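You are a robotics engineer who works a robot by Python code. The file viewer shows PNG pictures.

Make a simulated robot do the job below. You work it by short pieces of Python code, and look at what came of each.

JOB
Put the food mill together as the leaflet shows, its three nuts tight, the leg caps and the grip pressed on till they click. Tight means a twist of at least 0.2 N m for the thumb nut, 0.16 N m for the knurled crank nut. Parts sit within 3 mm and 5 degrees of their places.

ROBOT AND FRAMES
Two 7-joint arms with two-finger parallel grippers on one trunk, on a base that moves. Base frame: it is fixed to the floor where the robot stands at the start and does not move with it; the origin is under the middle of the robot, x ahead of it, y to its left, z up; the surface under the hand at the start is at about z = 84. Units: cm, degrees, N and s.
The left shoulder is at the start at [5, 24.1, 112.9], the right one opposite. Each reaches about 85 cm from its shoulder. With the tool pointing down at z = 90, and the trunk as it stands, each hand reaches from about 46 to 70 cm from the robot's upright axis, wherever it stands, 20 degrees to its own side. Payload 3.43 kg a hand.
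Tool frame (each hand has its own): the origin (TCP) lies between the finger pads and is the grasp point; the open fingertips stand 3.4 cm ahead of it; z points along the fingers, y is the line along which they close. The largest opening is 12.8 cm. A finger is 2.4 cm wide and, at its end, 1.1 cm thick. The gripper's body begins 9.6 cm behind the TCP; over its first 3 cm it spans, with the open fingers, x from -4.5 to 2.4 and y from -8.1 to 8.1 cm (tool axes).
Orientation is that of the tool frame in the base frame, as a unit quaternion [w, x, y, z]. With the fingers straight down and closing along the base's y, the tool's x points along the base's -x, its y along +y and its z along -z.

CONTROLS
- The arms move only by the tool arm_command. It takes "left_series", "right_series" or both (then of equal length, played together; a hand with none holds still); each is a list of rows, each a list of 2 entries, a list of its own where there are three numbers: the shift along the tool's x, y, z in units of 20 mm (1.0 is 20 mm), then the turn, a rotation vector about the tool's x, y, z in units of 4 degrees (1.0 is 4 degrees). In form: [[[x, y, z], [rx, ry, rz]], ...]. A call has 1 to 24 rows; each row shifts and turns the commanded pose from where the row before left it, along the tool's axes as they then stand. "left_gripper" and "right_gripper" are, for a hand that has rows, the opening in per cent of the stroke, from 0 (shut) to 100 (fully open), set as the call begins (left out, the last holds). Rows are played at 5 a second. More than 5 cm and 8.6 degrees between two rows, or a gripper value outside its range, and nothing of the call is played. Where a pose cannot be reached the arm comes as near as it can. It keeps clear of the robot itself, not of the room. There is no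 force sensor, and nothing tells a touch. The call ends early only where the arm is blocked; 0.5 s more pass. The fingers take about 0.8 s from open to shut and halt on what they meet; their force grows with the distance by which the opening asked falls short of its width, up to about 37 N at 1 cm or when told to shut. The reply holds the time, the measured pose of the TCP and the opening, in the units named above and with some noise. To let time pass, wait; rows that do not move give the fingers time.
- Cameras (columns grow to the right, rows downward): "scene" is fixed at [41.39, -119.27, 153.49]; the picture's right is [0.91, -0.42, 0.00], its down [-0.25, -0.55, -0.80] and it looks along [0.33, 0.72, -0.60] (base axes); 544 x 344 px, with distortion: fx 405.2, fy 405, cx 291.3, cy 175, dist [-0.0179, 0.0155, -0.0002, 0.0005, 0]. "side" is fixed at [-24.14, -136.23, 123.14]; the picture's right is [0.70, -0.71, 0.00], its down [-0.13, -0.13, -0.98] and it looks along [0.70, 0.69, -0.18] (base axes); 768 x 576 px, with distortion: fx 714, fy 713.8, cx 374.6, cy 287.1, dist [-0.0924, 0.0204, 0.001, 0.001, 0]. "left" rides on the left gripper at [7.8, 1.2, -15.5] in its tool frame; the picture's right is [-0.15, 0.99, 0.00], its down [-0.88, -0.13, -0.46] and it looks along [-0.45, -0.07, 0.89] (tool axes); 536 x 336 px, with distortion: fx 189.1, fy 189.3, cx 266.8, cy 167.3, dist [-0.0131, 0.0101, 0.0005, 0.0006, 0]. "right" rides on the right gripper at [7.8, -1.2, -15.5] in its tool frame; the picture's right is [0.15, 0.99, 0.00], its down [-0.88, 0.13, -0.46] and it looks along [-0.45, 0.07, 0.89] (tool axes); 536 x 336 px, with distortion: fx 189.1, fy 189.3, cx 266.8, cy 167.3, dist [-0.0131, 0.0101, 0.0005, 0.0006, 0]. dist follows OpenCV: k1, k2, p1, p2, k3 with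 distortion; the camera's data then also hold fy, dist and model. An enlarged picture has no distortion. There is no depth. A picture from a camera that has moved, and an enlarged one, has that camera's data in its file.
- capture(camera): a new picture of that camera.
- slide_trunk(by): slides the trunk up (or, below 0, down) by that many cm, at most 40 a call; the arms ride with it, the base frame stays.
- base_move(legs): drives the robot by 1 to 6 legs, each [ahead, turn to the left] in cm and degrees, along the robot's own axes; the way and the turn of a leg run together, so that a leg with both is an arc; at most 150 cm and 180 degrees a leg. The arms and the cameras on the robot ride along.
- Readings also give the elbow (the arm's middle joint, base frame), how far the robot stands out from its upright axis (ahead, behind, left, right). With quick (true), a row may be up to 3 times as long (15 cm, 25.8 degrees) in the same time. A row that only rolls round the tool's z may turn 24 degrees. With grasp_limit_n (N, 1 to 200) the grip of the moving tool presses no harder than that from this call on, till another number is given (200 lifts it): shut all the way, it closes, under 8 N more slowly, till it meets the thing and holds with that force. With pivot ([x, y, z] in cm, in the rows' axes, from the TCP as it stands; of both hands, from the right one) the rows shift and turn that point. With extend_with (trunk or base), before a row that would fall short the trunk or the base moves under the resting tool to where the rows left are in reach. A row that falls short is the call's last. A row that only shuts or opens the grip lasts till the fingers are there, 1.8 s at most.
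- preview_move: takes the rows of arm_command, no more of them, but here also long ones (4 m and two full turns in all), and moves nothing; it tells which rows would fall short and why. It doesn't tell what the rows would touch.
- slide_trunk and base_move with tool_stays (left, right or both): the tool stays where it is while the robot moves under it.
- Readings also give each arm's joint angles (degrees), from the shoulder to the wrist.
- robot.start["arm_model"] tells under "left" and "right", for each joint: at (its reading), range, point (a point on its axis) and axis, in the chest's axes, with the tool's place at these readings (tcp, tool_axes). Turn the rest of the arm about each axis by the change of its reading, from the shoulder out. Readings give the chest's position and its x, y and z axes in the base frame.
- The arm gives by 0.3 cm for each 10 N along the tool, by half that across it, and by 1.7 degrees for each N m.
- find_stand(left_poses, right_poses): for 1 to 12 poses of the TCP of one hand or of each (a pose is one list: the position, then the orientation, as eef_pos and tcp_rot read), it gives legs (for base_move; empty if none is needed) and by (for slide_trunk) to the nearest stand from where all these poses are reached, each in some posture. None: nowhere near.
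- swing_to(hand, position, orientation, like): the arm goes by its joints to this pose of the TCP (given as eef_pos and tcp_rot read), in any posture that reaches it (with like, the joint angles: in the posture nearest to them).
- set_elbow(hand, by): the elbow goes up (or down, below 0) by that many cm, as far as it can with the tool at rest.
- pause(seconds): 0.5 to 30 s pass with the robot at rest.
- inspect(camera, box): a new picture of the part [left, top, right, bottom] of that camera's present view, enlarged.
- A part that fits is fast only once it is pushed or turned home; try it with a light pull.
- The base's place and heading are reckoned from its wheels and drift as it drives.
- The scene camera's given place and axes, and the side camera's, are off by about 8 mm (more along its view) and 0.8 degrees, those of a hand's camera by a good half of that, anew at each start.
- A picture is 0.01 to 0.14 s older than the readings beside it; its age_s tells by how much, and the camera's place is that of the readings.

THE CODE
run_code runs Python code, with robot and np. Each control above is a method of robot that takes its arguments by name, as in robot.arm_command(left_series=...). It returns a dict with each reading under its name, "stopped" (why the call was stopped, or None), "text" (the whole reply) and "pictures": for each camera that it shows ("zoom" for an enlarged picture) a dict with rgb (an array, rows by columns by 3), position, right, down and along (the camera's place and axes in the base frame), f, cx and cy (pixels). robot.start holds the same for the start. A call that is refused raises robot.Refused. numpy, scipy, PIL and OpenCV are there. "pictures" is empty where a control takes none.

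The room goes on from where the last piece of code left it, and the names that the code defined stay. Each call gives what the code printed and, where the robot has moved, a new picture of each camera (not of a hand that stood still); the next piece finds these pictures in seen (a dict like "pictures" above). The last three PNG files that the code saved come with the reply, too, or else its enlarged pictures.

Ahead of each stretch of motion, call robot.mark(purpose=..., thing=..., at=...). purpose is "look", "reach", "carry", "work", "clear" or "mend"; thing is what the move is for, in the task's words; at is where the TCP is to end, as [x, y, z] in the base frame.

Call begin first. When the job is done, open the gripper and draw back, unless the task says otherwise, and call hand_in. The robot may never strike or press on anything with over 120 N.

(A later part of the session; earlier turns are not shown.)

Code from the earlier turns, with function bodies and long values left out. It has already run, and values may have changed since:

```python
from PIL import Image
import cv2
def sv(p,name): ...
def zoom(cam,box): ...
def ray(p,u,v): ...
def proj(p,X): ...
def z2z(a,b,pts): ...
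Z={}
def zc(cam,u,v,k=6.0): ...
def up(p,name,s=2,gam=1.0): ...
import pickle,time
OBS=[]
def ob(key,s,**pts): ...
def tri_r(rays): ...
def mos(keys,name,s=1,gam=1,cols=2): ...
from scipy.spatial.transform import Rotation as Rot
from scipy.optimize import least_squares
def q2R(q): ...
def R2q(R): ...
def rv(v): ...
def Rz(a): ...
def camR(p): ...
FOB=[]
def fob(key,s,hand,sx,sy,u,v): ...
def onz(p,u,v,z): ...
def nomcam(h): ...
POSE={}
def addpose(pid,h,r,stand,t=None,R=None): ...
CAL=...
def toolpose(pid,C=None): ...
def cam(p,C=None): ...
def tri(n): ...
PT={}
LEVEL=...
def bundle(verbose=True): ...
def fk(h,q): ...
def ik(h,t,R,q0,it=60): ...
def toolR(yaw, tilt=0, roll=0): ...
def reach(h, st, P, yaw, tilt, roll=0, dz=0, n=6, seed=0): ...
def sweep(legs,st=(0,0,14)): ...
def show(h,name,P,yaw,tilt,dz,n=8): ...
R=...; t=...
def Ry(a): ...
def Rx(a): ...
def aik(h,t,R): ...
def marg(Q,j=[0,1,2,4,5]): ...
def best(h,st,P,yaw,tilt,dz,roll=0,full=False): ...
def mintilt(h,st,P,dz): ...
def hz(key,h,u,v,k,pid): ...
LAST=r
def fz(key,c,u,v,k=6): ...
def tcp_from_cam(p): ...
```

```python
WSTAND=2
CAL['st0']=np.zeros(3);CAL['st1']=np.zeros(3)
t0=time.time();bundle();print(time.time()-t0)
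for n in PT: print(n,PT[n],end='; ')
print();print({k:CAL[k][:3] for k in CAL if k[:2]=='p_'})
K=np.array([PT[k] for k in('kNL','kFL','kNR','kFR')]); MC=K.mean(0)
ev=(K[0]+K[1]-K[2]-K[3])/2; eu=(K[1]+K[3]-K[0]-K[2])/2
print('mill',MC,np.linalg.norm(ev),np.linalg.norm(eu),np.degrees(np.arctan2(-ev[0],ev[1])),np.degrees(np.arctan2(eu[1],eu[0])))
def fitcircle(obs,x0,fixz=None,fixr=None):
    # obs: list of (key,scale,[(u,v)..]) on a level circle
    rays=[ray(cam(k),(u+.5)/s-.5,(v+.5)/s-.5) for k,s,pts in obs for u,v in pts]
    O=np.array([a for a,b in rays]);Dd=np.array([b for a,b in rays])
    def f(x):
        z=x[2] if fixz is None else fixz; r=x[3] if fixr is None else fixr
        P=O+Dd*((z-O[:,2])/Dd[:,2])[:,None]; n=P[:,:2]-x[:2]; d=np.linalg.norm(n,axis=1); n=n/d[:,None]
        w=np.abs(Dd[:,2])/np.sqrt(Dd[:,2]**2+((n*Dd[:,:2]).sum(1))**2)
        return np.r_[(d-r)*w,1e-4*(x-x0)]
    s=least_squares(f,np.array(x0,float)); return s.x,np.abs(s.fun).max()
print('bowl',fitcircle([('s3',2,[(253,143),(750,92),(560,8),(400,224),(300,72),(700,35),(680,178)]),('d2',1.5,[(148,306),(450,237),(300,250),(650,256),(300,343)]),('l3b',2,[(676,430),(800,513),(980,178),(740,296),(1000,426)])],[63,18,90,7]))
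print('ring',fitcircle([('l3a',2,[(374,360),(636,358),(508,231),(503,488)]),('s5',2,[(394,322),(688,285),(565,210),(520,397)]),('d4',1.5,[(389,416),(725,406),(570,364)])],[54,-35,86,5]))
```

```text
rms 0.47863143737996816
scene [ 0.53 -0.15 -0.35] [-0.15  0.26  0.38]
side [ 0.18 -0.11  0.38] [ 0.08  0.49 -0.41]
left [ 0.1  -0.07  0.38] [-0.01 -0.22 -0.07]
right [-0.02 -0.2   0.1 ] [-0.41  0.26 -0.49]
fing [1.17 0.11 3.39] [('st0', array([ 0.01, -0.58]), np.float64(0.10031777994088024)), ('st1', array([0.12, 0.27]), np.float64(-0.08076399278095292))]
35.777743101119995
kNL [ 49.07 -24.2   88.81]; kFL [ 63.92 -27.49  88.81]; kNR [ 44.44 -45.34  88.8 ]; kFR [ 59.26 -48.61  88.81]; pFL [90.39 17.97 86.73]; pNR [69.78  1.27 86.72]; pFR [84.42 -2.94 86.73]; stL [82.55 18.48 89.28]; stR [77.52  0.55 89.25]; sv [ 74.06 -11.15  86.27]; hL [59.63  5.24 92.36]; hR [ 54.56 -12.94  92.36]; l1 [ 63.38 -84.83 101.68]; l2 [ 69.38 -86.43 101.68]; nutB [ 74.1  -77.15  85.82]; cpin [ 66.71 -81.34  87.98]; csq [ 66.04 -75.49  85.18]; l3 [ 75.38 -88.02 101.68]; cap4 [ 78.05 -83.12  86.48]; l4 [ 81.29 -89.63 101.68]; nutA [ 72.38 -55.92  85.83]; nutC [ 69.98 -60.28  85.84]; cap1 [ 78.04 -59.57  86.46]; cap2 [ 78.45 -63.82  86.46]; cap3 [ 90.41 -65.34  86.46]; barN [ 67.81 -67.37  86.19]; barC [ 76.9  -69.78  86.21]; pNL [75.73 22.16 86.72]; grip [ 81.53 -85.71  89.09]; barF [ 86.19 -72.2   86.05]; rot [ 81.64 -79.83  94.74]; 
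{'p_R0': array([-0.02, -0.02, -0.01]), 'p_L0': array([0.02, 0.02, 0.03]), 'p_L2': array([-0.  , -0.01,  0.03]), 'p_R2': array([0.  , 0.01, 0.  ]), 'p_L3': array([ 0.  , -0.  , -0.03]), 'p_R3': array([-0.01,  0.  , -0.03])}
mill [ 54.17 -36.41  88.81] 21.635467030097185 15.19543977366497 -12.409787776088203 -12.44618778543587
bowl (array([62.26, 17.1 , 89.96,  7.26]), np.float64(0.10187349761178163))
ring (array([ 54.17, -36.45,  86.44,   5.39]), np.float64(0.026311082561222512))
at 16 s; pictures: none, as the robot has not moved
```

```python
CMD={h:list(toolpose(p)) for h,p in(('left','L3'),('right','R3'))}
NP=[3]
def rlog(R): return Rot.from_matrix(R).as_rotvec()
def path(h,wps,step=4.5,astep=8.0,ease=True,blend=4.0):
    """wps: list of (t,R[,step]); rounded corners, eased ends -> list of poses"""
    P=[(np.array(CMD[h][0]),CMD[h][1],step)]+[(np.array(w[0],float),w[1],w[2] if len(w)>2 else step) for w in wps]
    def ip(a,b,s): return (a[0]+(b[0]-a[0])*s,a[1]@rv(rlog(a[1].T@b[1])*s),b[2])
    L=[np.linalg.norm(P[i+1][0]-P[i][0]) for i in range(len(P)-1)]
    D=[];cur=P[0]
    for i in range(1,len(P)):
        if i<len(P)-1 and blend>0 and min(L[i-1],L[i])>1e-3:
            b=min(blend,.45*L[i-1],.45*L[i]); A=ip(P[i-1],P[i],1-b/L[i-1]); B=ip(P[i],P[i+1],b/L[i])
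            D+=[ip(cur,A,s) for s in np.linspace(0,1,40)]
            D+=[ip(ip(A,P[i],s),ip(P[i],B,s),s) for s in np.linspace(0,1,30)]; cur=B
        else:
            D+=[ip(cur,P[i],s) for s in np.linspace(0,1,40)]; cur=P[i]
    c=np.r_[0,np.cumsum([max(np.linalg.norm(b[0]-a[0])/b[2],np.degrees(np.linalg.norm(rlog(a[1].T@b[1])))/astep,1e-9) for a,b in zip(D,D[1:])])]
    n=max(1,int(np.ceil(c[-1]+(1.0 if ease and c[-1]>1.5 else 0)-1e-6)))
    w=np.ones(n)
    if ease and c[-1]>1.5: w[0]=.55;w[-1]=.45
    out=[]
    for s in np.cumsum(w)/w.sum()*c[-1]:
        i=min(np.searchsorted(c,s),len(c)-1); i=max(i,1); q=ip(D[i-1],D[i],min(1,(s-c[i-1])/(c[i]-c[i-1]))); out.append((q[0],q[1]))
    out[-1]=(P[-1][0],P[-1][1]); return out
def rows(h,poses):
    t,R=CMD[h]; o=[]
    for t2,R2 in poses:
        o.append([(R.T@(t2-t)/2).tolist(),(np.degrees(rlog(R.T@R2))/4).tolist()]); t,R=t2,R2
    return o
def meas(h,r=None):
    r=r or LAST; return np.array(r[h+'_eef_pos']),q2R(r[h+'_tcp_rot'])
PID={'left':'L3','right':'R3'}
def after(r,hands,free=True):
    global LAST
    LAST=r; NP[0]+=1
    for h in ('left','right'):
        t,R=meas(h,r); p=r['pictures'].get(h)
        if p is not None:
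            t2,R2=tcp_from_cam(dict(p,cam=h)); t=.65*t+.35*t2; R=R@rv(.5*rlog(R.T@R2))
        if h in hands:
            e=t-CMD[h][0]; a=rlog(R@CMD[h][1].T)
            print(h,'at',t,'err',e,np.degrees(a),'w',r[h+'_gripper_width'],'q',np.round(r[h+'_joint angles']),'el',np.round(r[h+'_elbow']),'chest',r['chest position'][2])
            if r['stopped'] or 'commanded pose is now' in r['text']: CMD[h]=[t,R]
            elif free: CMD[h]=[CMD[h][0]+.3*e,rv(.3*a)@CMD[h][1]]
            PID[h]=h[0].upper()+str(NP[0]); addpose(PID[h],h,r,WSTAND,t=t,R=R)
    if r['stopped']: print('STOPPED',r['stopped'])
    tail=r['text'].split('chest axes')[-1].split('\n')[1:]
    if tail: print(tail)
def play(L=None,R=None,lg=None,rg=None,free=True,**kw):
    """L,R: lists of poses"""
    n=max(len(L or []),len(R or [])); 
    seq={h:(p+[p[-1]]*(n-len(p))) for h,p in(('left',L),('right',R)) if p}
    k=int(np.ceil(n/24)); cut=np.linspace(0,n,k+1).round().astype(int)
    for a,b in zip(cut,cut[1:]):
        args=dict(kw)
        for h in seq: args[h+'_series']=rows(h,seq[h][a:b])
        if lg is not None: args['left_gripper']=float(lg)
        if rg is not None: args['right_gripper']=float(rg)
        r=robot.arm_command(**args)
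        for h in seq: CMD[h]=list(seq[h][b-1])
        after(r,list(seq),free)
        if r['stopped']: break
    return r
def pv(L=None,R=None):
    args={}
    n=max(len(L or []),len(R or []))
    for h,p in(('left',L),('right',R)):
        if p:
            p=p+[p[-1]]*(n-len(p))
            if len(p)>24: p=[p[i] for i in np.linspace(0,len(p)-1,24).round().astype(int)]
            args[h+'_series']=rows(h,p)
    r=robot.preview_move(**args); print(n,'rows:',r['text'])
def pc(w): return 100*w/12.83
def az(a): return np.array([np.cos(np.radians(a)),np.sin(np.radians(a)),0])
UP=np.array([0,0,1.])
def iks(h,t,R,br=None):
    Q5=Rz(5); Q,el=aik(h,Q5.T@(np.array(t)-LAST['chest position']),Q5.T@R)
    if not len(Q): return None
    ok=(Q[:,1]<88)
    if br: ok&=(np.sign(Q[:,5])==br)
    m=np.where(ok,marg(Q),-999); i=m.argmax(); return round(m[i]),Q[i].round(),(Q5@el[i]+LAST['chest position']).round()
BOWL=np.array([62.26,17.1,89.96])
Rb=toolR(-60,0,-12); tb=BOWL+az(-150)*7.29+UP*0.88
print(iks('left',tb,Rb,1)); 
for y in(-60,-90,-120): print(y,iks('left',np.r_[MC[:2],92.7]+az(y-90)*7.29,toolR(y,0,-12),1))
pL=path('left',[(tb+UP*13+az(-100)*4,Rb),(tb,Rb,2.5)]); pv(L=pL)
Rl=toolR(-22,15); tl=np.r_[PT['l1'][:2],96.5]-Rl[:,2]*1.5
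print(iks('right',tl,Rl,-1),iks('right',tl,Rl,1))
pv(R=path('right',[(tl-Rl[:,2]*12,Rl),(tl,Rl)]))
```

```text
(42, array([  87.,   72.,  -97.,   99., -102.,   73.,  144.]), array([ 23.,  20., 119.]))
-60 (17, array([  83.,   -6.,  -92.,   96., -107.,   97., -143.]), array([ 45., -13., 116.]))
-90 (27, array([  91.,    4.,  -98.,  110., -104.,   84., -168.]), array([ 46.,  -7., 120.]))
-120 (38, array([  95.,   15., -103.,  116., -102.,   73.,  158.]), array([ 44.,  -1., 122.]))
18 rows: left hand would fall short: row 9, 10, 11, 12, 13, 14 (row 9: joint 7 at its end (1 is at the shoulder); short by 1.8 cm and 3.0 degrees; another posture of the arm reaches the last pose; with extend_with the robot looks for a place from which the rows are in reach)
(37, array([ 100.,   82., -100.,   91.,   82.,  -78.,   37.]), array([ 28., -88., 121.])) (37, array([ 100.,   82., -100.,   91.,  -98.,   78., -143.]), array([ 28., -88., 121.]))
9 rows: every row is in reach
at 16 s; pictures: scene, side
```

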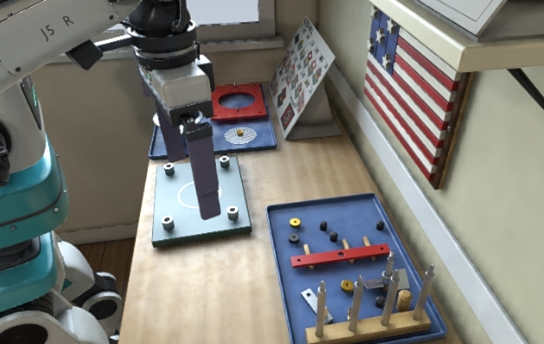

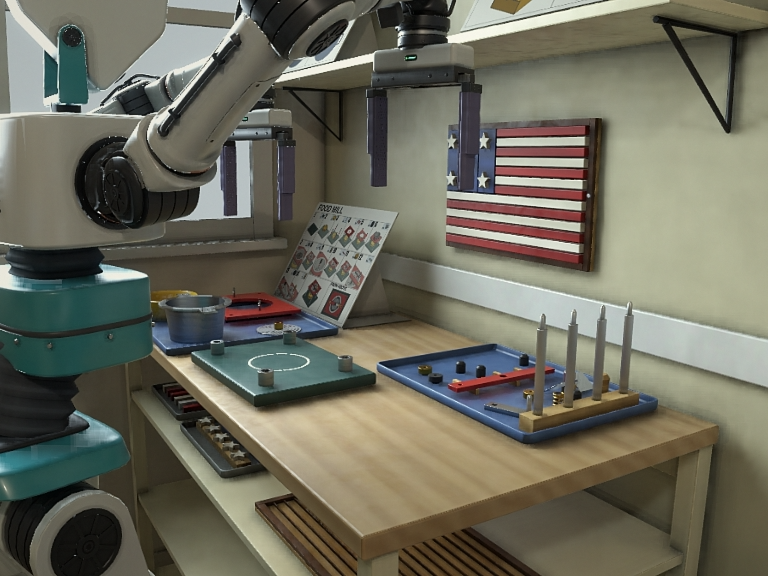

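```python
Rb=toolR(45,0,12); tb=BOWL+az(135)*7.29+UP*0.88
print(iks('left',tb,Rb,1),iks('left',np.r_[MC[:2],92.7]+az(90)*7.29,toolR(0,0,12),1))
pre=tb-Rb[:,2]*5
robot.mark(purpose='reach',thing='bowl',at=tb.tolist())
pL=path('left',[(tb-Rb[:,2]*13+az(-100)*3,Rb),(pre,Rb,3)])
r=play(L=pL,lg=pc(4.0))
def outline(p,curves,name=None,s=2,gam=.8,col=(255,0,255)):
    im=cv2.resize(p['rgb'],None,fx=s,fy=s,interpolation=cv2.INTER_CUBIC); im=(255*(im/255.)**gam).astype(np.uint8)
    c=cam(p)
    for C in curves:
        for u,v in proj(c,C):
            u=(u+.5)*s-.5;v=(v+.5)*s-.5
            if -5<u<5000 and -5<v<5000: cv2.circle(im,(int(round(u*8)),int(round(v*8))),10,col,-1,cv2.LINE_AA,3)
    if name: Image.fromarray(im).save(name)
    return im
def circ(c,r,n=24,z=None):
    c=np.array(c,float).copy()
    if z is not None: c=np.r_[c[:2],z]
    return np.array([c+r*az(a) for a in np.arange(n)*360/n])
def look(c,P,k=6,key=None):
    """zoom camera c on world point P"""
    base=dict(Z[c+'0'])
    if c in('left','right'): base['pid']=PID[c]
    u,v=proj(cam(base),P)[0]; p=zc(c,u,v,k); p['cam']=c
    if c in('left','right'): p['pid']=PID[c]
    if key: Z[key]=p
    return p
outline(look('left',BOWL+az(135)*3,2.2,'lb'),[circ(BOWL,7.26,48)],'a.png')
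```

```text
(42, array([  86.,   70.,  -96.,   67.,  -78.,   73., -145.]), array([ 25.,  20., 119.])) (45, array([  94.,   23., -102.,  100.,  -84.,   68., -110.]), array([ 43.,   3., 121.]))
left at [56.11 22.94 95.69] err [-0.26 -0.05 -0.04] [-0.13  0.19 -0.09] w 4.05 q [  86.   72.  -87.   69.  -81.   82. -144.] el [ 24.  20. 119.] chest 120.0
at 20 s; pictures: scene, left, side, a.png
```

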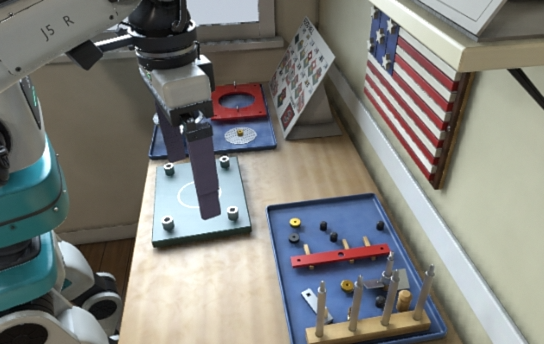

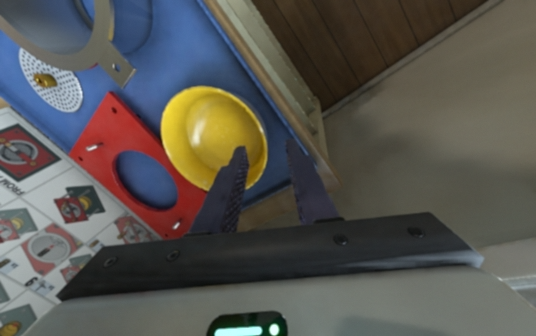

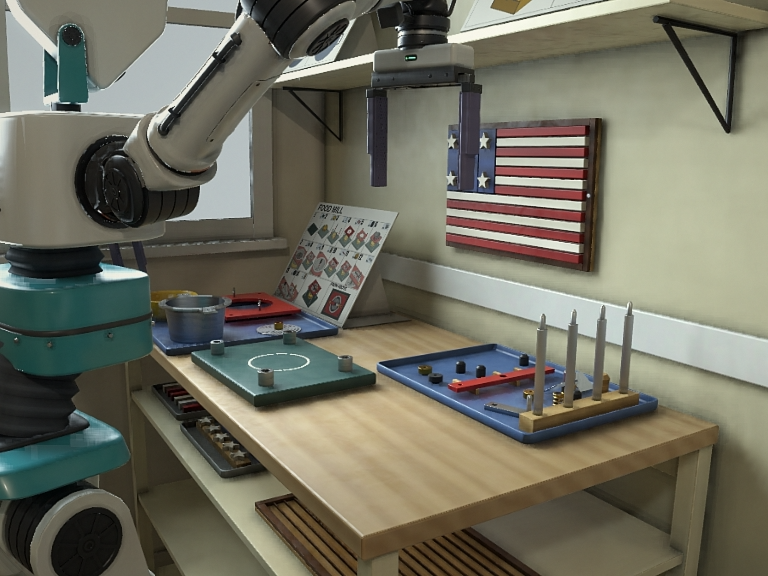

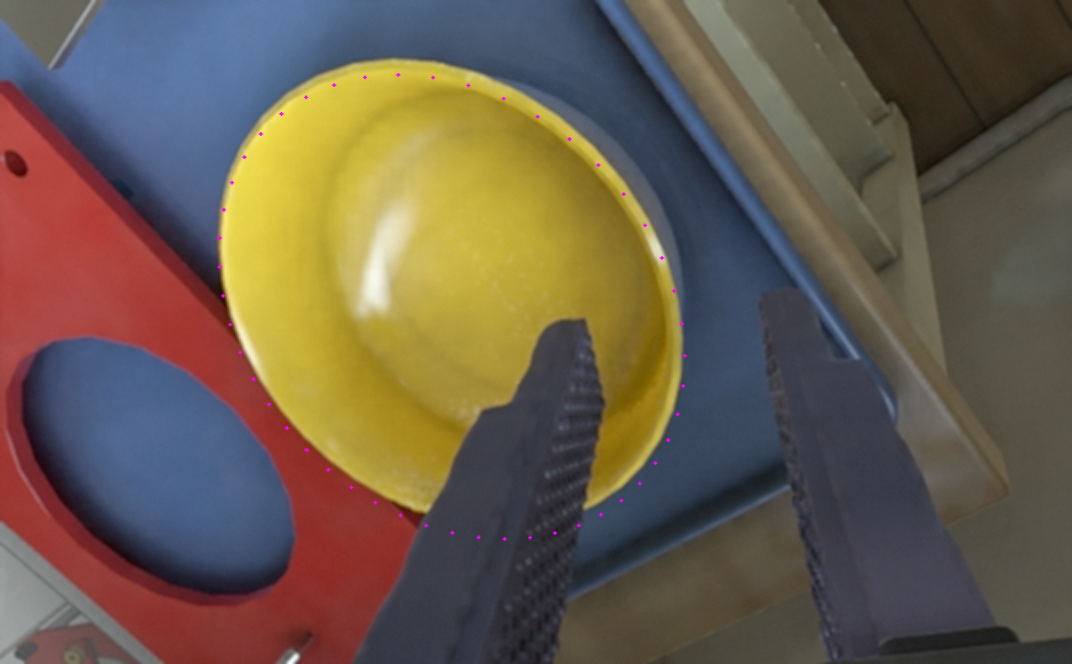

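```python
def cross(P,s=.25): 
    P=np.array(P); return np.array([P+d*s*k for d in np.eye(3)[:2] for k in(-2,-1,1,2)]+[P])
p=look('left',PT['pNR']*.5+PT['hL']*.5,3,'lb2')
outline(p,[cross(PT[n]) for n in('pNR','hL','sv','stR','stL','pNL')],'a.png')
print(Z['lb']['age_s'],p['age_s'],tcp_from_cam(p)[0],tcp_from_cam(dict(LAST['pictures']['left'],cam='left'))[0],meas('left')[0],pre)
print(np.degrees(rlog(tcp_from_cam(p)[1]@Rb.T)))
t,R,_,_=fk('left',LAST['left_joint angles']); print(Rz(5)@t+LAST['chest position'],np.degrees(rlog(Rz(5)@R@Rb.T)))
```

```text
Traceback (most recent call last):
  File "code29", line 6, in <module>
    print(Z['lb']['age_s'],p['age_s'],tcp_from_cam(p)[0],tcp_from_cam(dict(LAST['pictures']['left'],cam='left'))[0],meas('left')[0],pre)
                                                                           ~~~~~~~~~~~~~~~~^^^^^^^^
KeyError: 'left'
at 20 s; pictures: a.png
```

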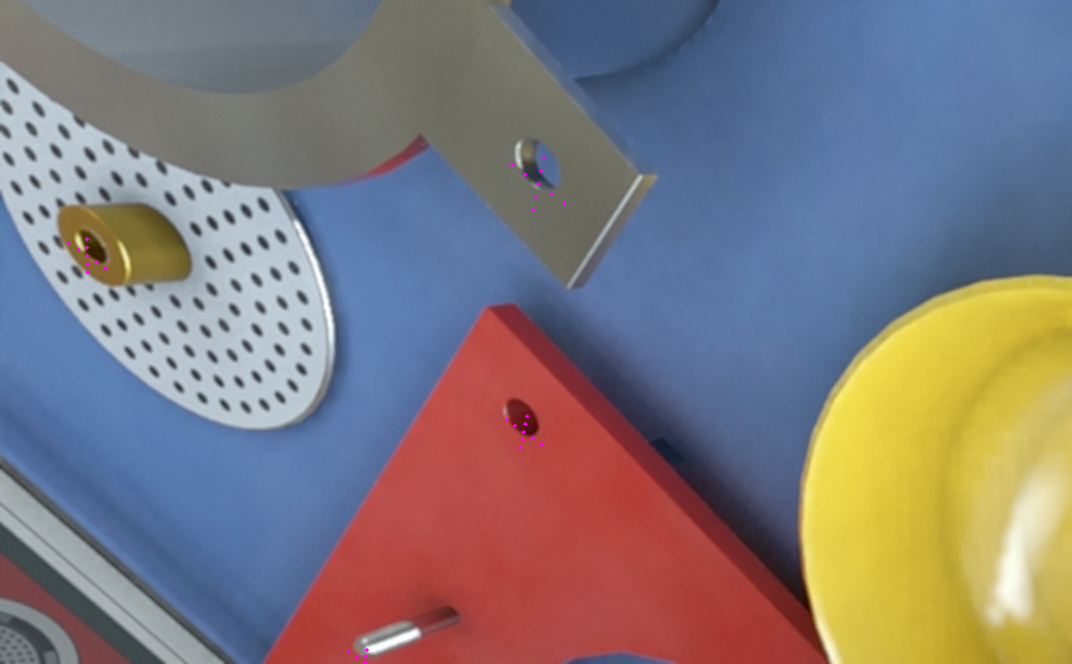

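```python
print(p['age_s'],'cam',tcp_from_cam(p)[0],'read',meas('left')[0],'cmd',pre)
print(np.degrees(rlog(tcp_from_cam(p)[1]@Rb.T)))
t,R,_,_=fk('left',LAST['left_joint angles']); print(Rz(5)@t+LAST['chest position'],np.degrees(rlog(Rz(5)@R@Rb.T)))
ob('lb2',2,hL=(536,164),pNR=(521,417),sv=(89,247),stR=(357,647))
# faster bundle: sparse jacobian
SIGP=[.07,.12]
def bundle(verbose=True):
    names=[n for n in dict.fromkeys(o[0] for o in OBS) if len({Z[o[1]].get('pid',Z[o[1]]['cam']) for o in OBS if o[0]==n})>1]
    obs=[o for o in OBS if o[0] in names]
    pids=list(dict.fromkeys([Z[o[1]]['pid'] for o in obs+[(0,f[0]) for f in FOB] if 'pid' in Z[o[1]]]+[o[1] for o in FOB]))
    keys=['scene','side','left','right','fing']+['st%d'%s for s in sorted({POSE[p]['stand'] for p in pids}) if s!=WSTAND]+['p_'+p for p in pids]
    for k in keys:
        if k not in CAL: CAL[k]=np.zeros(3 if k[:2]=='st' else 6)
    V={k:np.array(CAL[k],float) for k in keys}; V.update({'@'+n:np.array(PT[n] if n in PT else tri(n)[0]) for n in names})
    off={};i=0
    for k in V: off[k]=i;i+=len(V[k])
    N=i; d2=np.radians
    def pdeps(pid): return ['p_'+pid]+(['st%d'%POSE[pid]['stand']] if POSE[pid]['stand']!=WSTAND else [])
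    def cdeps(k): return [Z[k]['cam']]+(pdeps(Z[k]['pid']) if 'pid' in Z[k] else [])
    terms=[]
    for k in dict.fromkeys(o[1] for o in obs):
        oo=[o for o in obs if o[1]==k]; uv=np.array([o[2:] for o in oo]); nn=['@'+o[0] for o in oo]
        terms.append((lambda C,k=k,uv=uv,nn=nn:((proj(cam(k,C),[C[n] for n in nn])-uv)/0.7).ravel(),cdeps(k)+list(dict.fromkeys(nn)),[(o[0],k) for o in oo]))
    for k,pid,sx,sy,u,v in FOB:
        def f(C,k=k,pid=pid,sx=sx,sy=sy,u=u,v=v):
            t,R=toolpose(pid,C); g=C['fing']; return (proj(cam(k,C),t+R@[g[0]*sx,(POSE[pid]['w']/2+g[1])*sy,g[2]])[0]-[u,v])/1.2
        terms.append((f,list(dict.fromkeys(cdeps(k)+pdeps(pid)+['fing'])),[(k,pid)]))
    for k in keys:
        mu=0
        if k in('scene','side'): sg=np.r_[.7,.7,1.,d2([.6]*3)]
        elif k in('left','right'): sg=np.r_[.3,.3,.5,d2([.35]*3)]
        elif k=='fing': sg=np.array([.1,.2,.05]);mu=np.array([1.2,.15,3.4])
        elif k[:2]=='st': sg=np.array([3,3,.05])
        else: sg=np.r_[[SIGP[0]]*3,d2([SIGP[1]]*3)]
        terms.append((lambda C,k=k,sg=sg,mu=mu:(C[k]-mu)/sg,[k],None))
    for L in LEVEL:
        nn=['@'+n for n in L if n in names]
        if len(nn)>1: terms.append((lambda C,nn=nn:(lambda z:(z-z.mean())/.02)(np.array([C[n][2] for n in nn])),nn,None))
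    for it in range(5):
        H=np.zeros((N,N));g=np.zeros(N);E=[]
        for f,deps,lab in terms:
            e=f(V); idx=np.concatenate([off[k]+np.arange(len(V[k])) for k in deps]); J=np.zeros((len(e),len(idx)));j=0
            for k in deps:
                for a in range(len(V[k])):
                    V[k][a]+=1e-5; J[:,j]=(f(V)-e)/1e-5; V[k][a]-=1e-5; j+=1
            w=1/np.sqrt(1+(e/2.5)**2) if lab else np.ones(len(e))
            H[np.ix_(idx,idx)]+=J.T@(J*w[:,None]); g[idx]+=J.T@(w*e)
            if lab: E+=list(zip(lab,e.reshape(-1,2)))
        dx=-np.linalg.solve(H,g)
        for k in V: V[k]+=dx[off[k]:off[k]+len(V[k])]
        if np.abs(dx).max()<3e-3: break
    CAL.update({k:V[k] for k in keys}); PT.update({n:V['@'+n] for n in names})
    if verbose:
        print('it',it,'rms',np.sqrt(np.mean([e**2 for l,e in E])).round(2),'big',[(l,e.round(1)) for l,e in E if np.linalg.norm(e)>3])
        for k in keys[:4]: print(k,CAL[k][:3],np.degrees(CAL[k][3:]),end=' | ')
        print('fing',CAL['fing'])
        for k in keys[-3:]: print(k,CAL[k][:3],np.degrees(CAL[k][3:]),end=' | ')
        print()
t0=time.time();bundle();print(time.time()-t0)
print({n:PT[n] for n in('kNL','kFR','pNR','hL','l1')})
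def fitbowl():
    return fitcircle([('s3',2,[(253,143),(750,92),(560,8),(400,224),(300,72),(700,35),(680,178)]),('d2',1.5,[(148,306),(450,237),(300,250),(650,256),(300,343)]),('l3b',2,[(676,430),(800,513),(980,178),(740,296),(1000,426)]),('lb',2,[(400,58),(221,240),(682,340),(300,432),(620,487),(290,98)])],[63,18,90,7])
print(fitbowl())
```

```text
0.019 cam [56.15 22.88 95.79] read [56.11 22.94 95.69] cmd [56.37 22.99 95.73]
[-0.1   0.21  0.01]
[56.19 22.91 95.67] [-0.13  0.15 -0.12]
it 2 rms 0.48 big []
scene [ 0.62 -0.17 -0.24] [-0.18  0.15  0.35] | side [ 0.33 -0.14  0.47] [ 0.06  0.39 -0.41] | left [ 0.1  -0.06  0.41] [ 0.05 -0.23 -0.11] | right [-0.03 -0.19  0.13] [-0.37  0.29 -0.52] | fing [1.17 0.1  3.4 ]
p_L3 [-0.05 -0.02 -0.05] [-0.03  0.07  0.07] | p_R3 [-0.01  0.01 -0.05] [-0.01  0.05  0.05] | p_L4 [0.05 0.02 0.03] [-0.02 -0.01  0.05] | 
0.44550609588623047
{'kNL': array([ 48.96, -24.27,  88.82]), 'kFR': array([ 59.18, -48.63,  88.82]), 'pNR': array([69.56,  1.14, 86.74]), 'hL': array([59.45,  5.13, 92.36]), 'l1': array([ 63.36, -84.79, 101.67])}
(array([62.03, 16.94, 89.96,  7.22]), np.float64(0.11386496071728293))
at 20 s; pictures: none, as the robot has not moved
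```

```python
CH=[]
def fused(h,r):
    t,R=meas(h,r)
    p=dict(robot.capture(camera=h)['pictures'][h],cam=h); t2,R2=tcp_from_cam(p)
    tf,Rf,_,_=fk(h,r[h+'_joint angles']); A=np.array(r['chest axes']).T; U,_,Vt=np.linalg.svd(A); A=U@Vt
    t3=A@tf+r['chest position']; R3=A@Rf
    return .45*t+.25*t2+.3*t3, R@rv(.33*rlog(R.T@R2)+.33*rlog(R.T@R3)), np.linalg.norm(t3-t)
def after(r,hands,free=True):
    global LAST
    LAST=r; NP[0]+=1
    for h in hands:
        t,R,dd=fused(h,r)
        e=t-CMD[h][0]; a=rlog(R@CMD[h][1].T)
        print(h,'t=%.0f'%r['time'],'at',t,'err',e,np.degrees(a),'w',r[h+'_gripper_width'],'q',np.round(r[h+'_joint angles']).astype(int).tolist(),'el',np.round(r[h+'_elbow']).astype(int),'chest',r['chest position'][2],('FKdiff %.2f'%dd if dd>.35 else ''))
        if 'commanded pose is now' in r['text']: CMD[h]=[t,R]
        elif free and not r['stopped']: CMD[h]=[CMD[h][0]+.4*e,rv(.4*a)@CMD[h][1]]
        PID[h]=h[0].upper()+str(NP[0]); addpose(PID[h],h,r,WSTAND,t=t,R=R)
    if r['stopped']: print('STOPPED',r['stopped'])
    tail=r['text'].split('chest axes')[-1].split('\n')[1:]
    if tail: print(tail)
def grip(h,w,n=1,free=False,**kw):
    p=[tuple(CMD[h])]*n
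    return play(**{h[0].upper():p,h[0]+'g':pc(w)},free=free,**kw)
def now(h): return toolpose(PID[h])
BOWL=np.array([62.03,16.94,89.96]); tb=BOWL+az(135)*7.26+UP*0.88
CMD['left'][0]=CMD['left'][0]+np.array([-.1,-.03,0])
play(L=path('left',[(tb,Rb,2.5)]))
grip('left',0)
robot.mark(purpose='carry',thing='bowl',at=(np.r_[MC[:2],92.7]+az(90)*7.26).tolist())
outline(look('left',BOWL+az(135)*3,1.8,'lb'),[circ(BOWL,7.22,48)],'a.png')
```

```text
left t=21 at [56.94 22.02 90.83] err [ 0.05 -0.05 -0.01] [-0.13  0.17 -0.07] w 4.05 q [84, 70, -93, 68, -79, 74, -145] el [ 24  20 118] chest 120.04 
left t=22 at [56.94 22.01 90.87] err [ 0.02 -0.04  0.03] [ 0.44 -0.04  0.03] w 0.43 q [84, 70, -93, 68, -79, 74, -144] el [ 24  20 119] chest 120.04
at 22 s; pictures: scene, left, side, a.png
```

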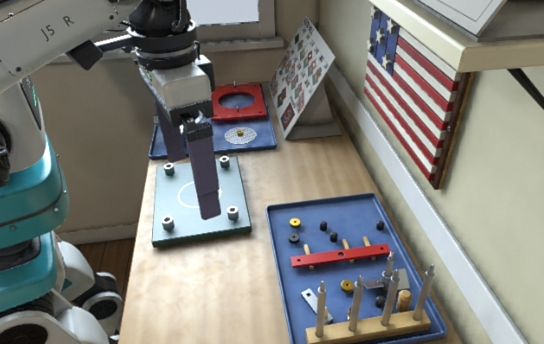

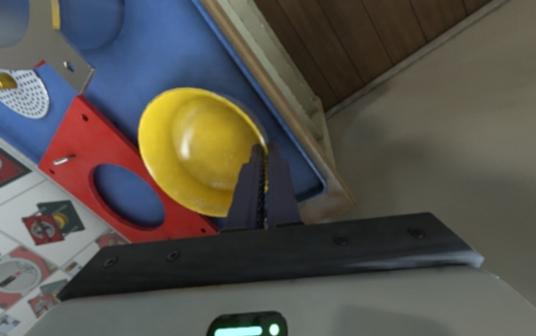

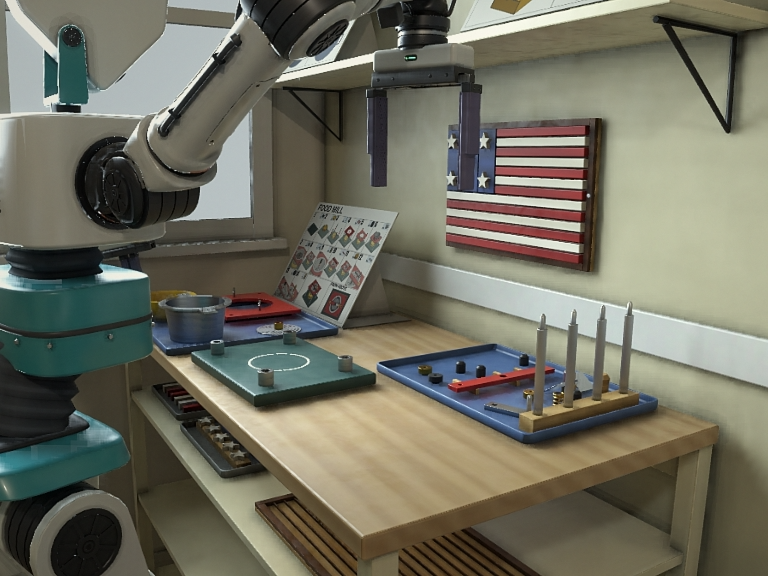

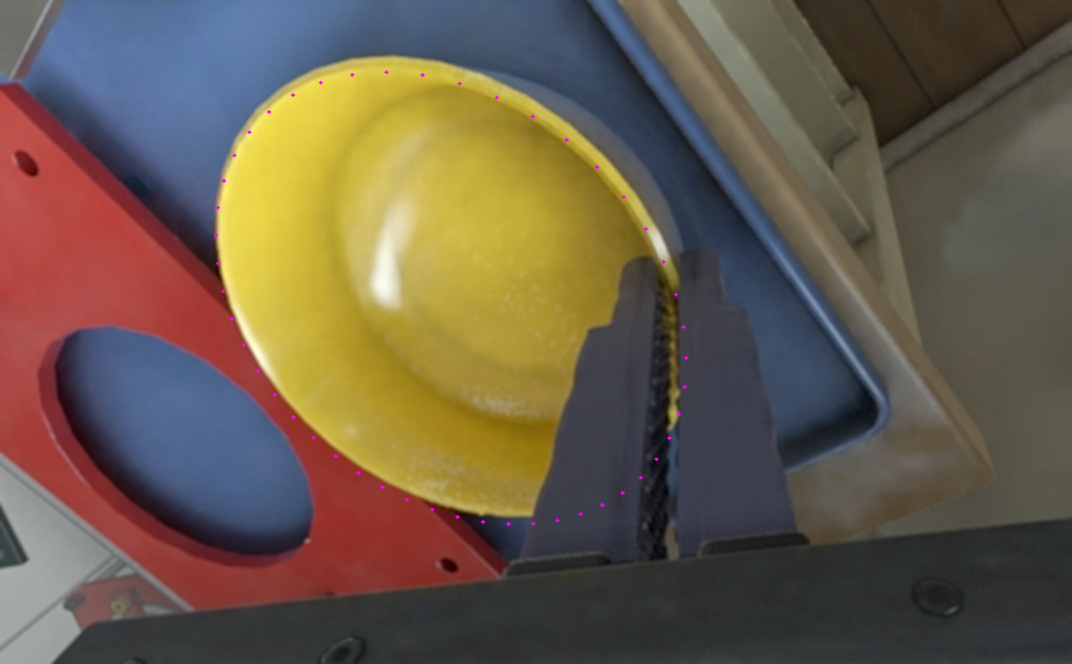

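```python
K=np.array([PT[k] for k in('kNL','kFL','kNR','kFR')]); MC=K.mean(0)
Rb2=toolR(0,0,12); tb2=np.r_[MC[:2],93.9]+az(90)*7.26
play(L=path('left',[(tb+UP*11.5,Rb,3.5),(tb2+UP*8.5,Rb2),(tb2,Rb2,3)]))
# right arm swing check
Rl=toolR(-22,15); tl=np.r_[PT['l1'][:2],96.5]-Rl[:,2]*1.5
tpre=tl+np.array([-6,2.4,5])
Q5=Rz(5);Q,el=aik('right',Q5.T@(tpre-LAST['chest position']),Q5.T@Rl)
ok=(Q[:,1]<75)&(Q[:,5]<0)&(marg(Q)>10); print(np.c_[Q[ok],el[ok]].round())
```

```text
left t=26 at [ 54.32 -29.29  93.76] err [ 0.25 -0.09 -0.14] [ 0.28 -0.07 -0.02] w 0.42 q [88, 24, -94, 100, -89, 75, -109] el [ 43   3 120] chest 120.12 
[[  82.  -10.   72.  106.  -73. -102.  -64.   36.  -20.   -4.]
 [  86.  -12.   76.  106.  -76.  -98.  -65.   36.  -20.   -2.]
 [  90.  -12.   80.  106.  -79.  -94.  -66.   36.  -19.    0.]
 [  94.  -13.   84.  106.  -82.  -90.  -66.   36.  -19.    2.]
 [ 106.  -13.   96.  106.  -91.  -78.  -67.   35.  -19.    8.]
 [ 110.  -12.  100.  106.  -94.  -74.  -67.   34.  -19.   10.]
 [ 114.  -12.  103.  106.  -97.  -70.  -67.   33.  -20.   12.]
 [ 118.  -11.  107.  106. -100.  -66.  -66.   33.  -20.   14.]
 [ 122.   -9.  111.  106. -103.  -62.  -65.   32.  -21.   16.]
 [ 125.   -8.  115.  106. -107.  -58.  -64.   31.  -22.   17.]
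 [ 129.   -6.  118.  106. -111.  -54.  -62.   30.  -23.   19.]
 [ 132.   -4.  122.  106. -115.  -50.  -60.   29.  -24.   20.]
 [ 136.   -2.  125.  106. -119.  -46.  -58.   27.  -25.   21.]
 [ 139.    0.  128.  106. -124.  -43.  -55.   26.  -26.   23.]
 [ 142.    3.  131.  106. -130.  -40.  -51.   25.  -27.   24.]
 [ 145.    6.  134.  106. -136.  -37.  -47.   24.  -29.   24.]
 [ 148.    8.  137.  106. -144.  -34.  -41.   23.  -30.   25.]]
at 26 s; pictures: scene, left, side
```

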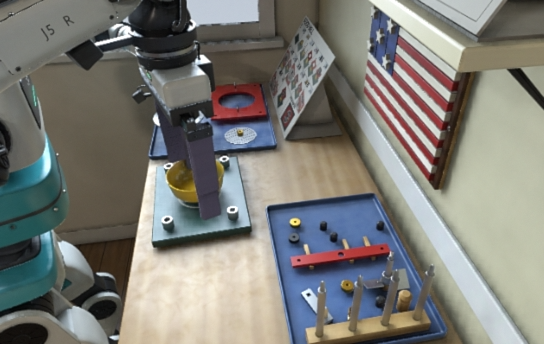

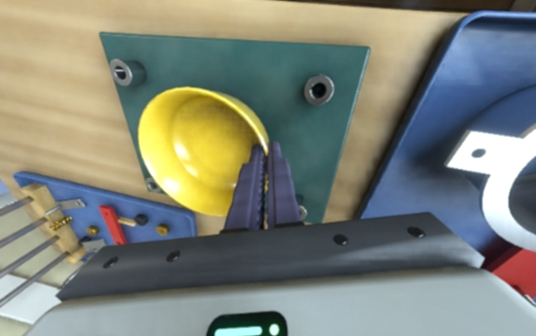

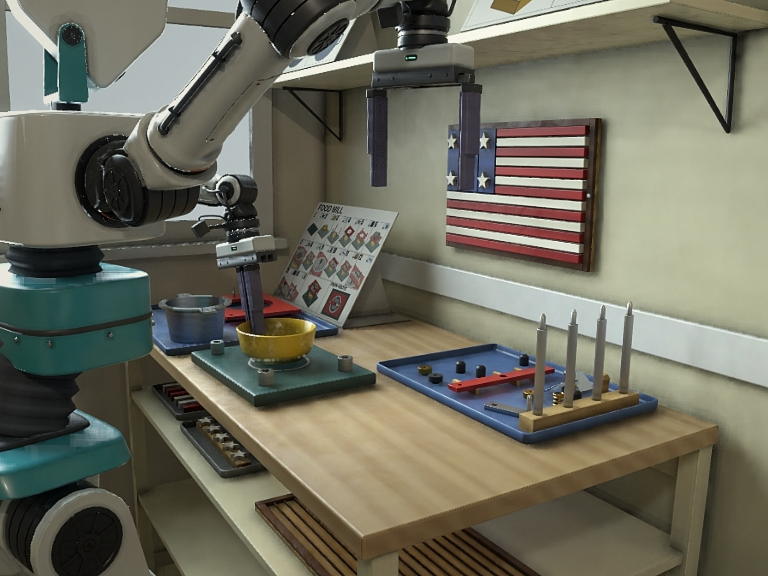

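```python
Rl=toolR(-22,5); tl=np.r_[PT['l1'][:2],96.5]-Rl[:,2]*1.5
tpre=tl-Rl[:,2]*8
Q,el=aik('right',Q5.T@(tpre-LAST['chest position']),Q5.T@Rl)
ok=(Q[:,1]<88)&(Q[:,1]>40)&(Q[:,5]<0)&(marg(Q)>10); print(np.c_[Q[ok],el[ok]].round())
q0=np.array(LAST['right_joint angles']); 
qq=Q[ok][np.argmax(marg(Q[ok]))]; print(qq)
for s in np.linspace(0,1,9):
    t,R,pts,_=fk('right',q0+(qq-q0)*s); print(Q5@t+LAST['chest position'],(Q5@R)[:,2],Q5@pts[3]+LAST['chest position'],Q5@pts[5]+LAST['chest position'])
```

```text
[[ 137.   69. -137.   77.  103.  -87.   29.   14.  -53.    8.]
 [ 130.   71. -126.   77.   99.  -90.   29.   15.  -53.    6.]
 [ 121.   73. -114.   77.   95.  -94.   30.   15.  -53.    5.]
 [ 111.   74. -100.   77.   91.  -97.   30.   15.  -53.    3.]
 [ 100.   74.  -86.   77.   87. -100.   30.   15.  -53.    2.]
 [  89.   73.  -72.   77.   83. -103.   30.   16.  -53.    1.]]
[ 121.39   72.85 -114.05   77.38   94.83  -93.58   29.87]
[ 47.84 -74.96 122.66] [-0. -0. -1.] [ 20.4  -83.52 137.5 ] [ 47.85 -74.95 146.26]
[ 47.35 -80.41 120.3 ] [ 0.06  0.09 -0.99] [ 17.74 -85.74 133.69] [ 45.9  -82.64 143.75]
[ 47.48 -83.95 116.47] [ 0.1   0.18 -0.98] [ 16.77 -87.37 129.46] [ 45.08 -88.3  139.54]
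[ 48.67 -85.46 112.05] [ 0.12  0.26 -0.96] [ 17.47 -88.38 125.5 ] [ 45.92 -91.54 134.69]
[ 50.9  -85.29 107.99] [ 0.11  0.3  -0.95] [ 19.57 -88.79 122.44] [ 48.35 -92.38 130.36]
[ 53.82 -84.19 105.  ] [ 0.09  0.3  -0.95] [ 22.59 -88.65 120.73] [ 51.79 -91.25 127.43]
[ 56.99 -83.1  103.5 ] [ 0.07  0.24 -0.97] [ 25.93 -88.05 120.64] [ 55.44 -88.87 126.33]
[ 60.04 -82.96 103.74] [ 0.06  0.13 -0.99] [ 28.94 -87.11 122.16] [ 58.59 -86.08 127.09]
[ 62.61 -84.48 105.96] [ 0.08 -0.03 -1.  ] [ 31.04 -85.94 125.09] [ 60.7  -83.71 129.47]
at 26 s; pictures: none, as the robot has not moved
```

```python
def swing(h,t,R,like):
    r=robot.swing_to(hand=h,position=[float(x) for x in t],orientation=R2q(R),like=[float(x) for x in like])
    CMD[h]=[np.array(t),R]; after(r,[h]); return r
tpre=tl-Rl[:,2]*12
robot.mark(purpose='reach',thing='leg',at=tl.tolist())
swing('right',tpre,Rl,[112,72,-100,77,92,-100,30])
tt,RT=now('left'); Bh=tt-az(90)*7.26-UP*.88
outline(look('scene',Bh-UP*2,6,'sb'),[circ(Bh,7.22,36)],'a.png')
outline(look('side',Bh-UP*2,6,'db'),[circ(Bh,7.22,36)],'b.png',1.5)
outline(look('left',Bh+az(90)*1,1.9,'lb3'),[circ(Bh,7.22,36),cross(PT['kNL']),cross(PT['kNR'])],'c.png')
print(Bh)
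```

```text
right t=30 at [ 62.3  -84.37 109.95] err [ 0.03 -0.01 -0.  ] [ 0.26 -0.11 -0.13] w 12.82 q [112, 72, -93, 75, 90, -104, 30] el [ 32 -86 124] chest 119.8 
[ 54.32 -36.55  92.88]
at 30 s; pictures: scene, right, side, a.png, b.png, c.png
```

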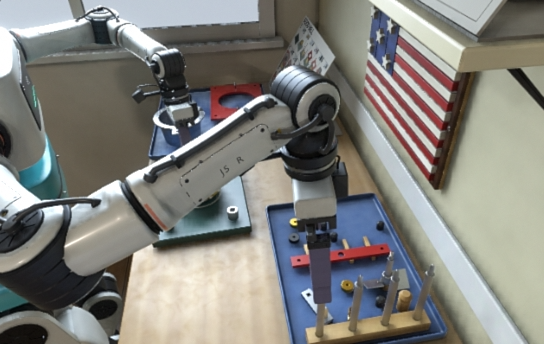

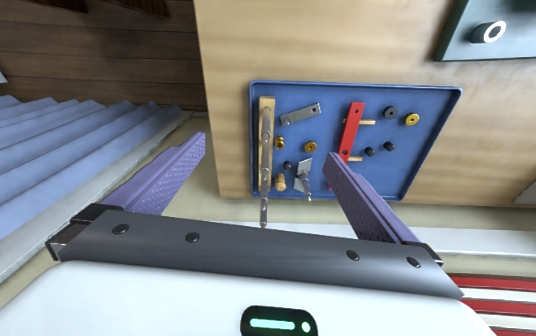

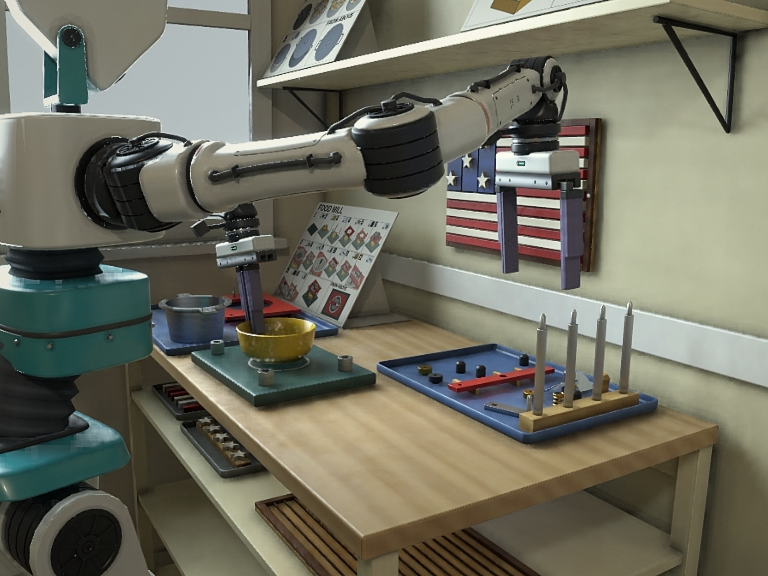

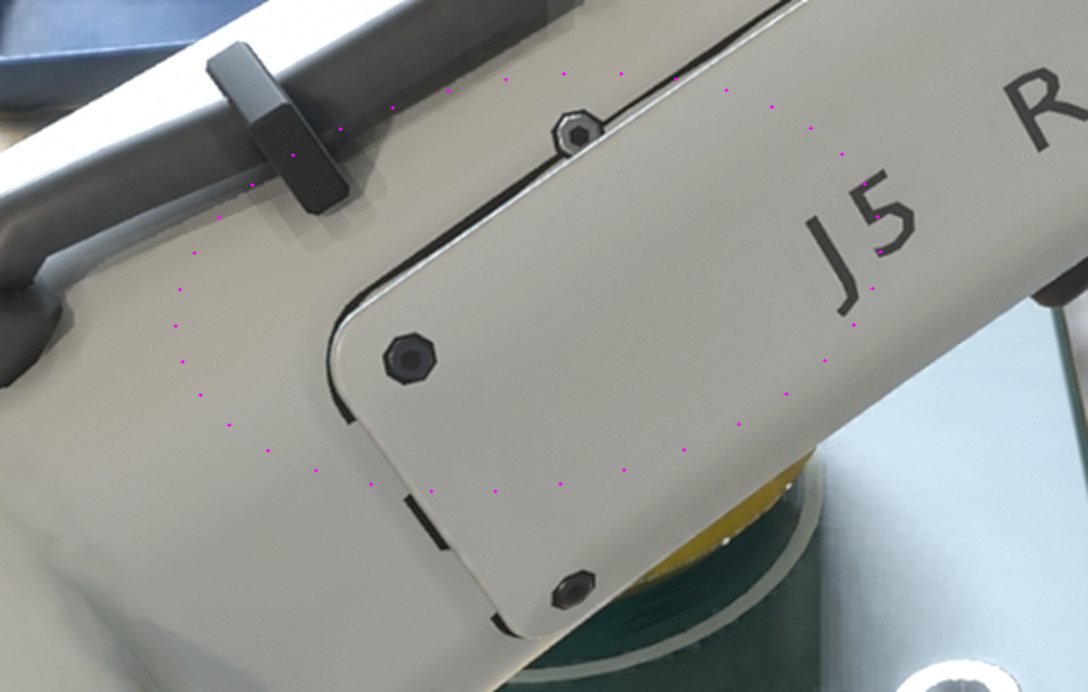

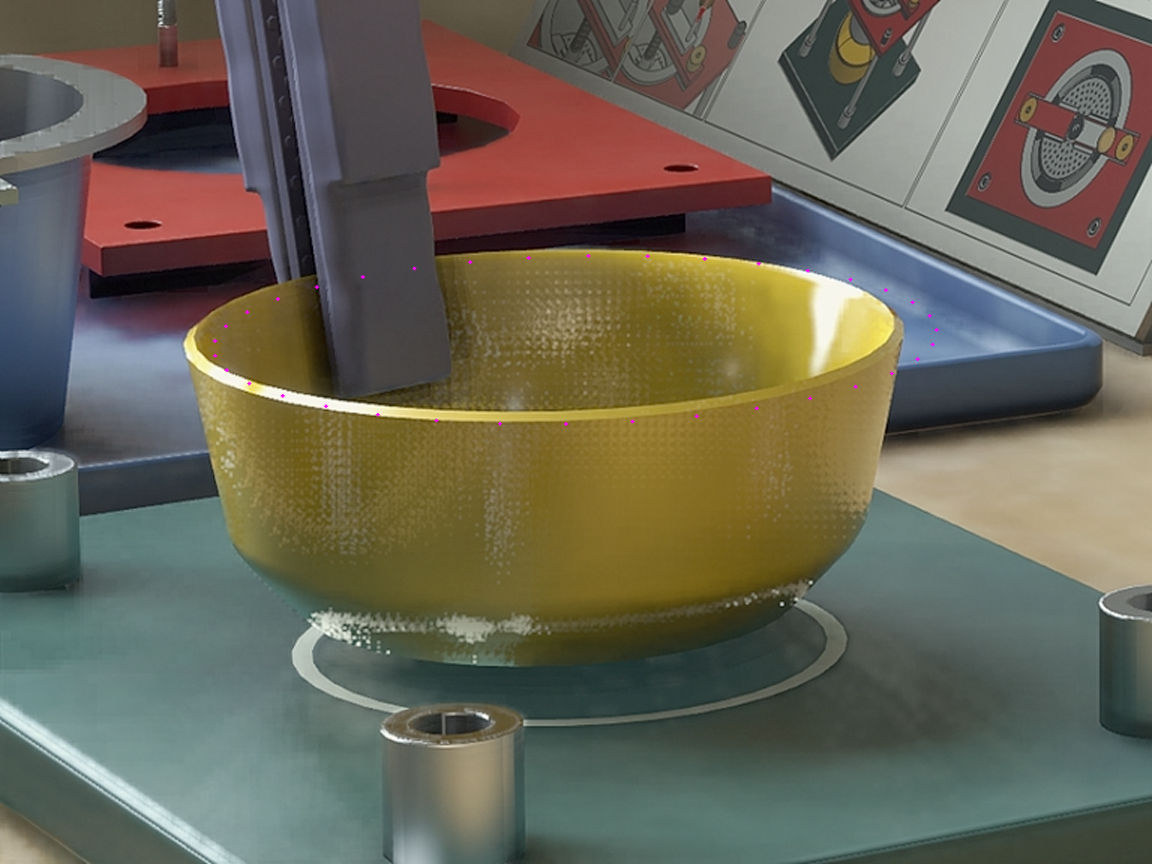

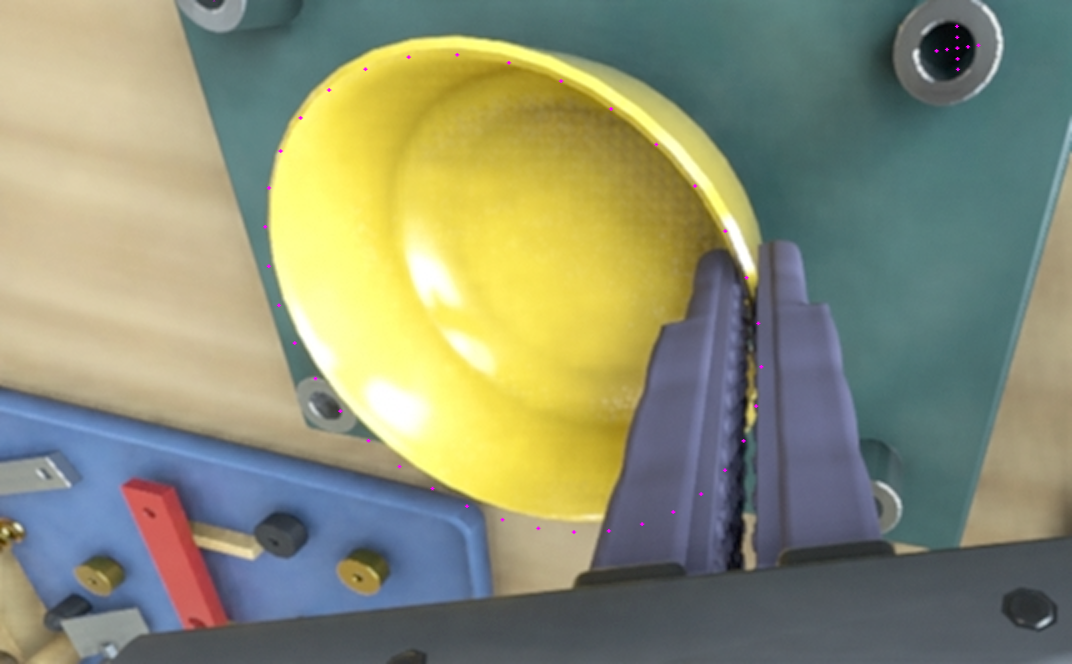

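```python
def repose(h):
    t,R,dd=fused(h,LAST); NP[0]+=1; PID[h]=h[0].upper()+str(NP[0]); addpose(PID[h],h,LAST,WSTAND,t=t,R=R); return t,R
print(now('left')[0],repose('left')[0]); Z['lb3']['pid']=PID['left']
ob('lb3',2,kNL=(947,51),kFR=(323,405))
ob('db',1.5,kNR=(453,722))
p=look('right',PT['l2']*.3+PT['nutB']*.7,2.6,'r4a'); outline(p,[cross(PT[n],.15) for n in('l1','l2','l3','nutA','nutB','nutC','barN','barC','csq','cap1','cap2','cap4','grip','rot')],'a.png')
def fitcirc3(obs,x0,fixr=None):
    rays=[ray(cam(k),(u+.5)/s-.5,(v+.5)/s-.5) for k,s,pts in obs for u,v in pts]
    O=np.array([a for a,b in rays]);Dd=np.array([b for a,b in rays]); th=np.linspace(0,2*np.pi,721)
    def f(x):
        R=rv([x[4],x[5],0]); r=fixr or x[3]; C=x[:3]+r*(np.outer(np.cos(th),R[:,0])+np.outer(np.sin(th),R[:,1]))
        out=[]
        for o,d in zip(O,Dd):
            e=np.cross(C-o,d); i=np.linalg.norm(e,axis=1)[:-1].argmin(); tn=np.cross(C[i+1]-C[i],d); n=np.cross(tn,d); n/=np.linalg.norm(n); out.append(e[i]@n)
        return np.r_[out,1e-3*(x-x0)]
    x0=np.r_[x0,0,0]; s=least_squares(f,x0); return s.x[:4],np.degrees(s.x[4:]),np.abs(s.fun).max()
bundle()
print(fitcirc3([('db',1.5,[(184,345),(903,326),(560,250),(560,421),(300,279),(780,265),(300,403),(800,392)]),('lb3',2,[(450,36),(268,220),(360,420),(560,519),(330,80),(560,64),(680,150)])],np.r_[Bh,7.22]))
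K=np.array([PT[k] for k in('kNL','kFL','kNR','kFR')]); MC=K.mean(0);print(MC,now('left')[0],CMD['left'][0])
```

```text
[ 54.32 -29.29  93.76] [ 54.31 -29.2   93.84]
it 2 rms 0.48 big []
scene [ 0.6  -0.18 -0.26] [-0.19  0.18  0.34] | side [ 0.33 -0.15  0.48] [ 0.06  0.41 -0.43] | left [ 0.11 -0.05  0.4 ] [ 0.05 -0.23 -0.11] | right [-0.03 -0.19  0.12] [-0.38  0.28 -0.52] | fing [1.17 0.1  3.39]
p_R3 [-0.01 -0.01 -0.04] [-0.01  0.05  0.04] | p_L4 [ 0.06 -0.    0.05] [-0.03 -0.01  0.04] | p_L9 [-0.02  0.08 -0.02] [0.03 0.01 0.01] | 
(array([ 53.91, -36.15,  92.96,   7.15]), array([ 0.46, -0.19]), np.float64(0.06135572197739744))
[ 54.09 -36.51  88.84] [ 54.29 -29.12  93.82] [ 54.17 -29.23  93.84]
at 30 s; pictures: a.png
```

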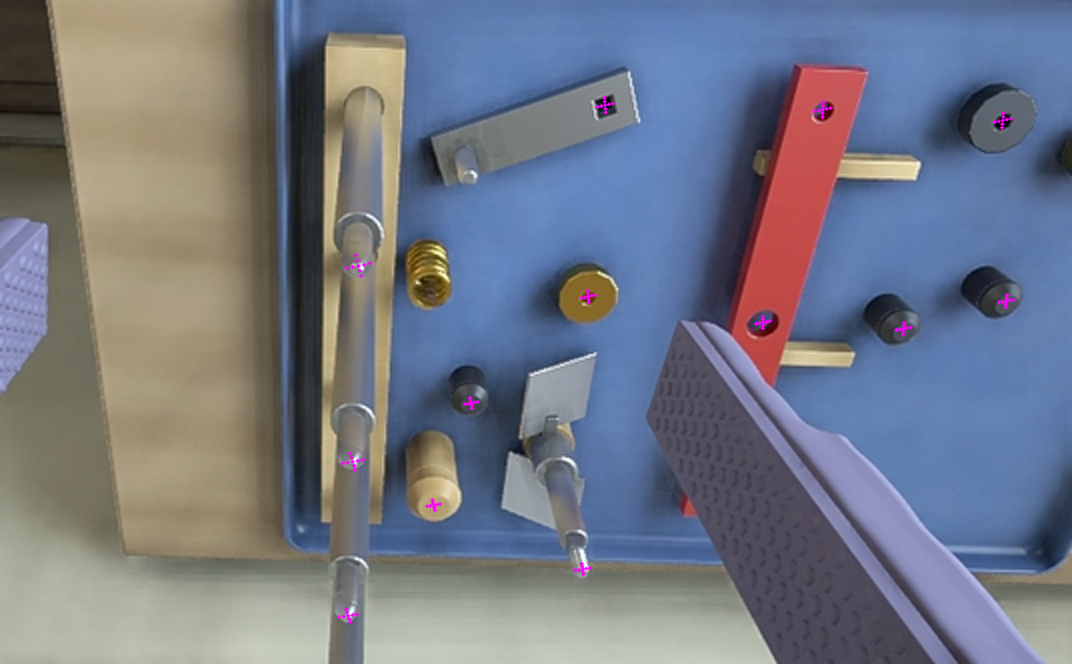

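```python
robot.mark(purpose='carry',thing='bowl',at=[54.45,-29.5,92.6])
t=CMD['left'][0]+[.18,-.36,0]
play(L=path('left',[(t-UP*.4,CMD['left'][1],1),(t-UP*1.25,CMD['left'][1],.5)],blend=.3),free=False)
Bh=np.r_[MC[:2],91.77]
outline(look('side',Bh-UP*2,6,'db'),[circ(Bh,7.17,36)],'b.png',1.5)
outline(look('left',Bh+az(90)*1,1.9,'lb4'),[circ(Bh,7.17,36),cross(PT['kNL']),cross(PT['kNR'])],'c.png')
```

```text
left t=31 at [ 54.52 -29.52  92.82] err [0.17 0.07 0.23] [-0.19 -0.19  0.05] w 0.42 q [88, 23, -95, 99, -88, 73, -110] el [ 43   3 119] chest 119.82
at 31 s; pictures: scene, left, side, b.png, c.png
```

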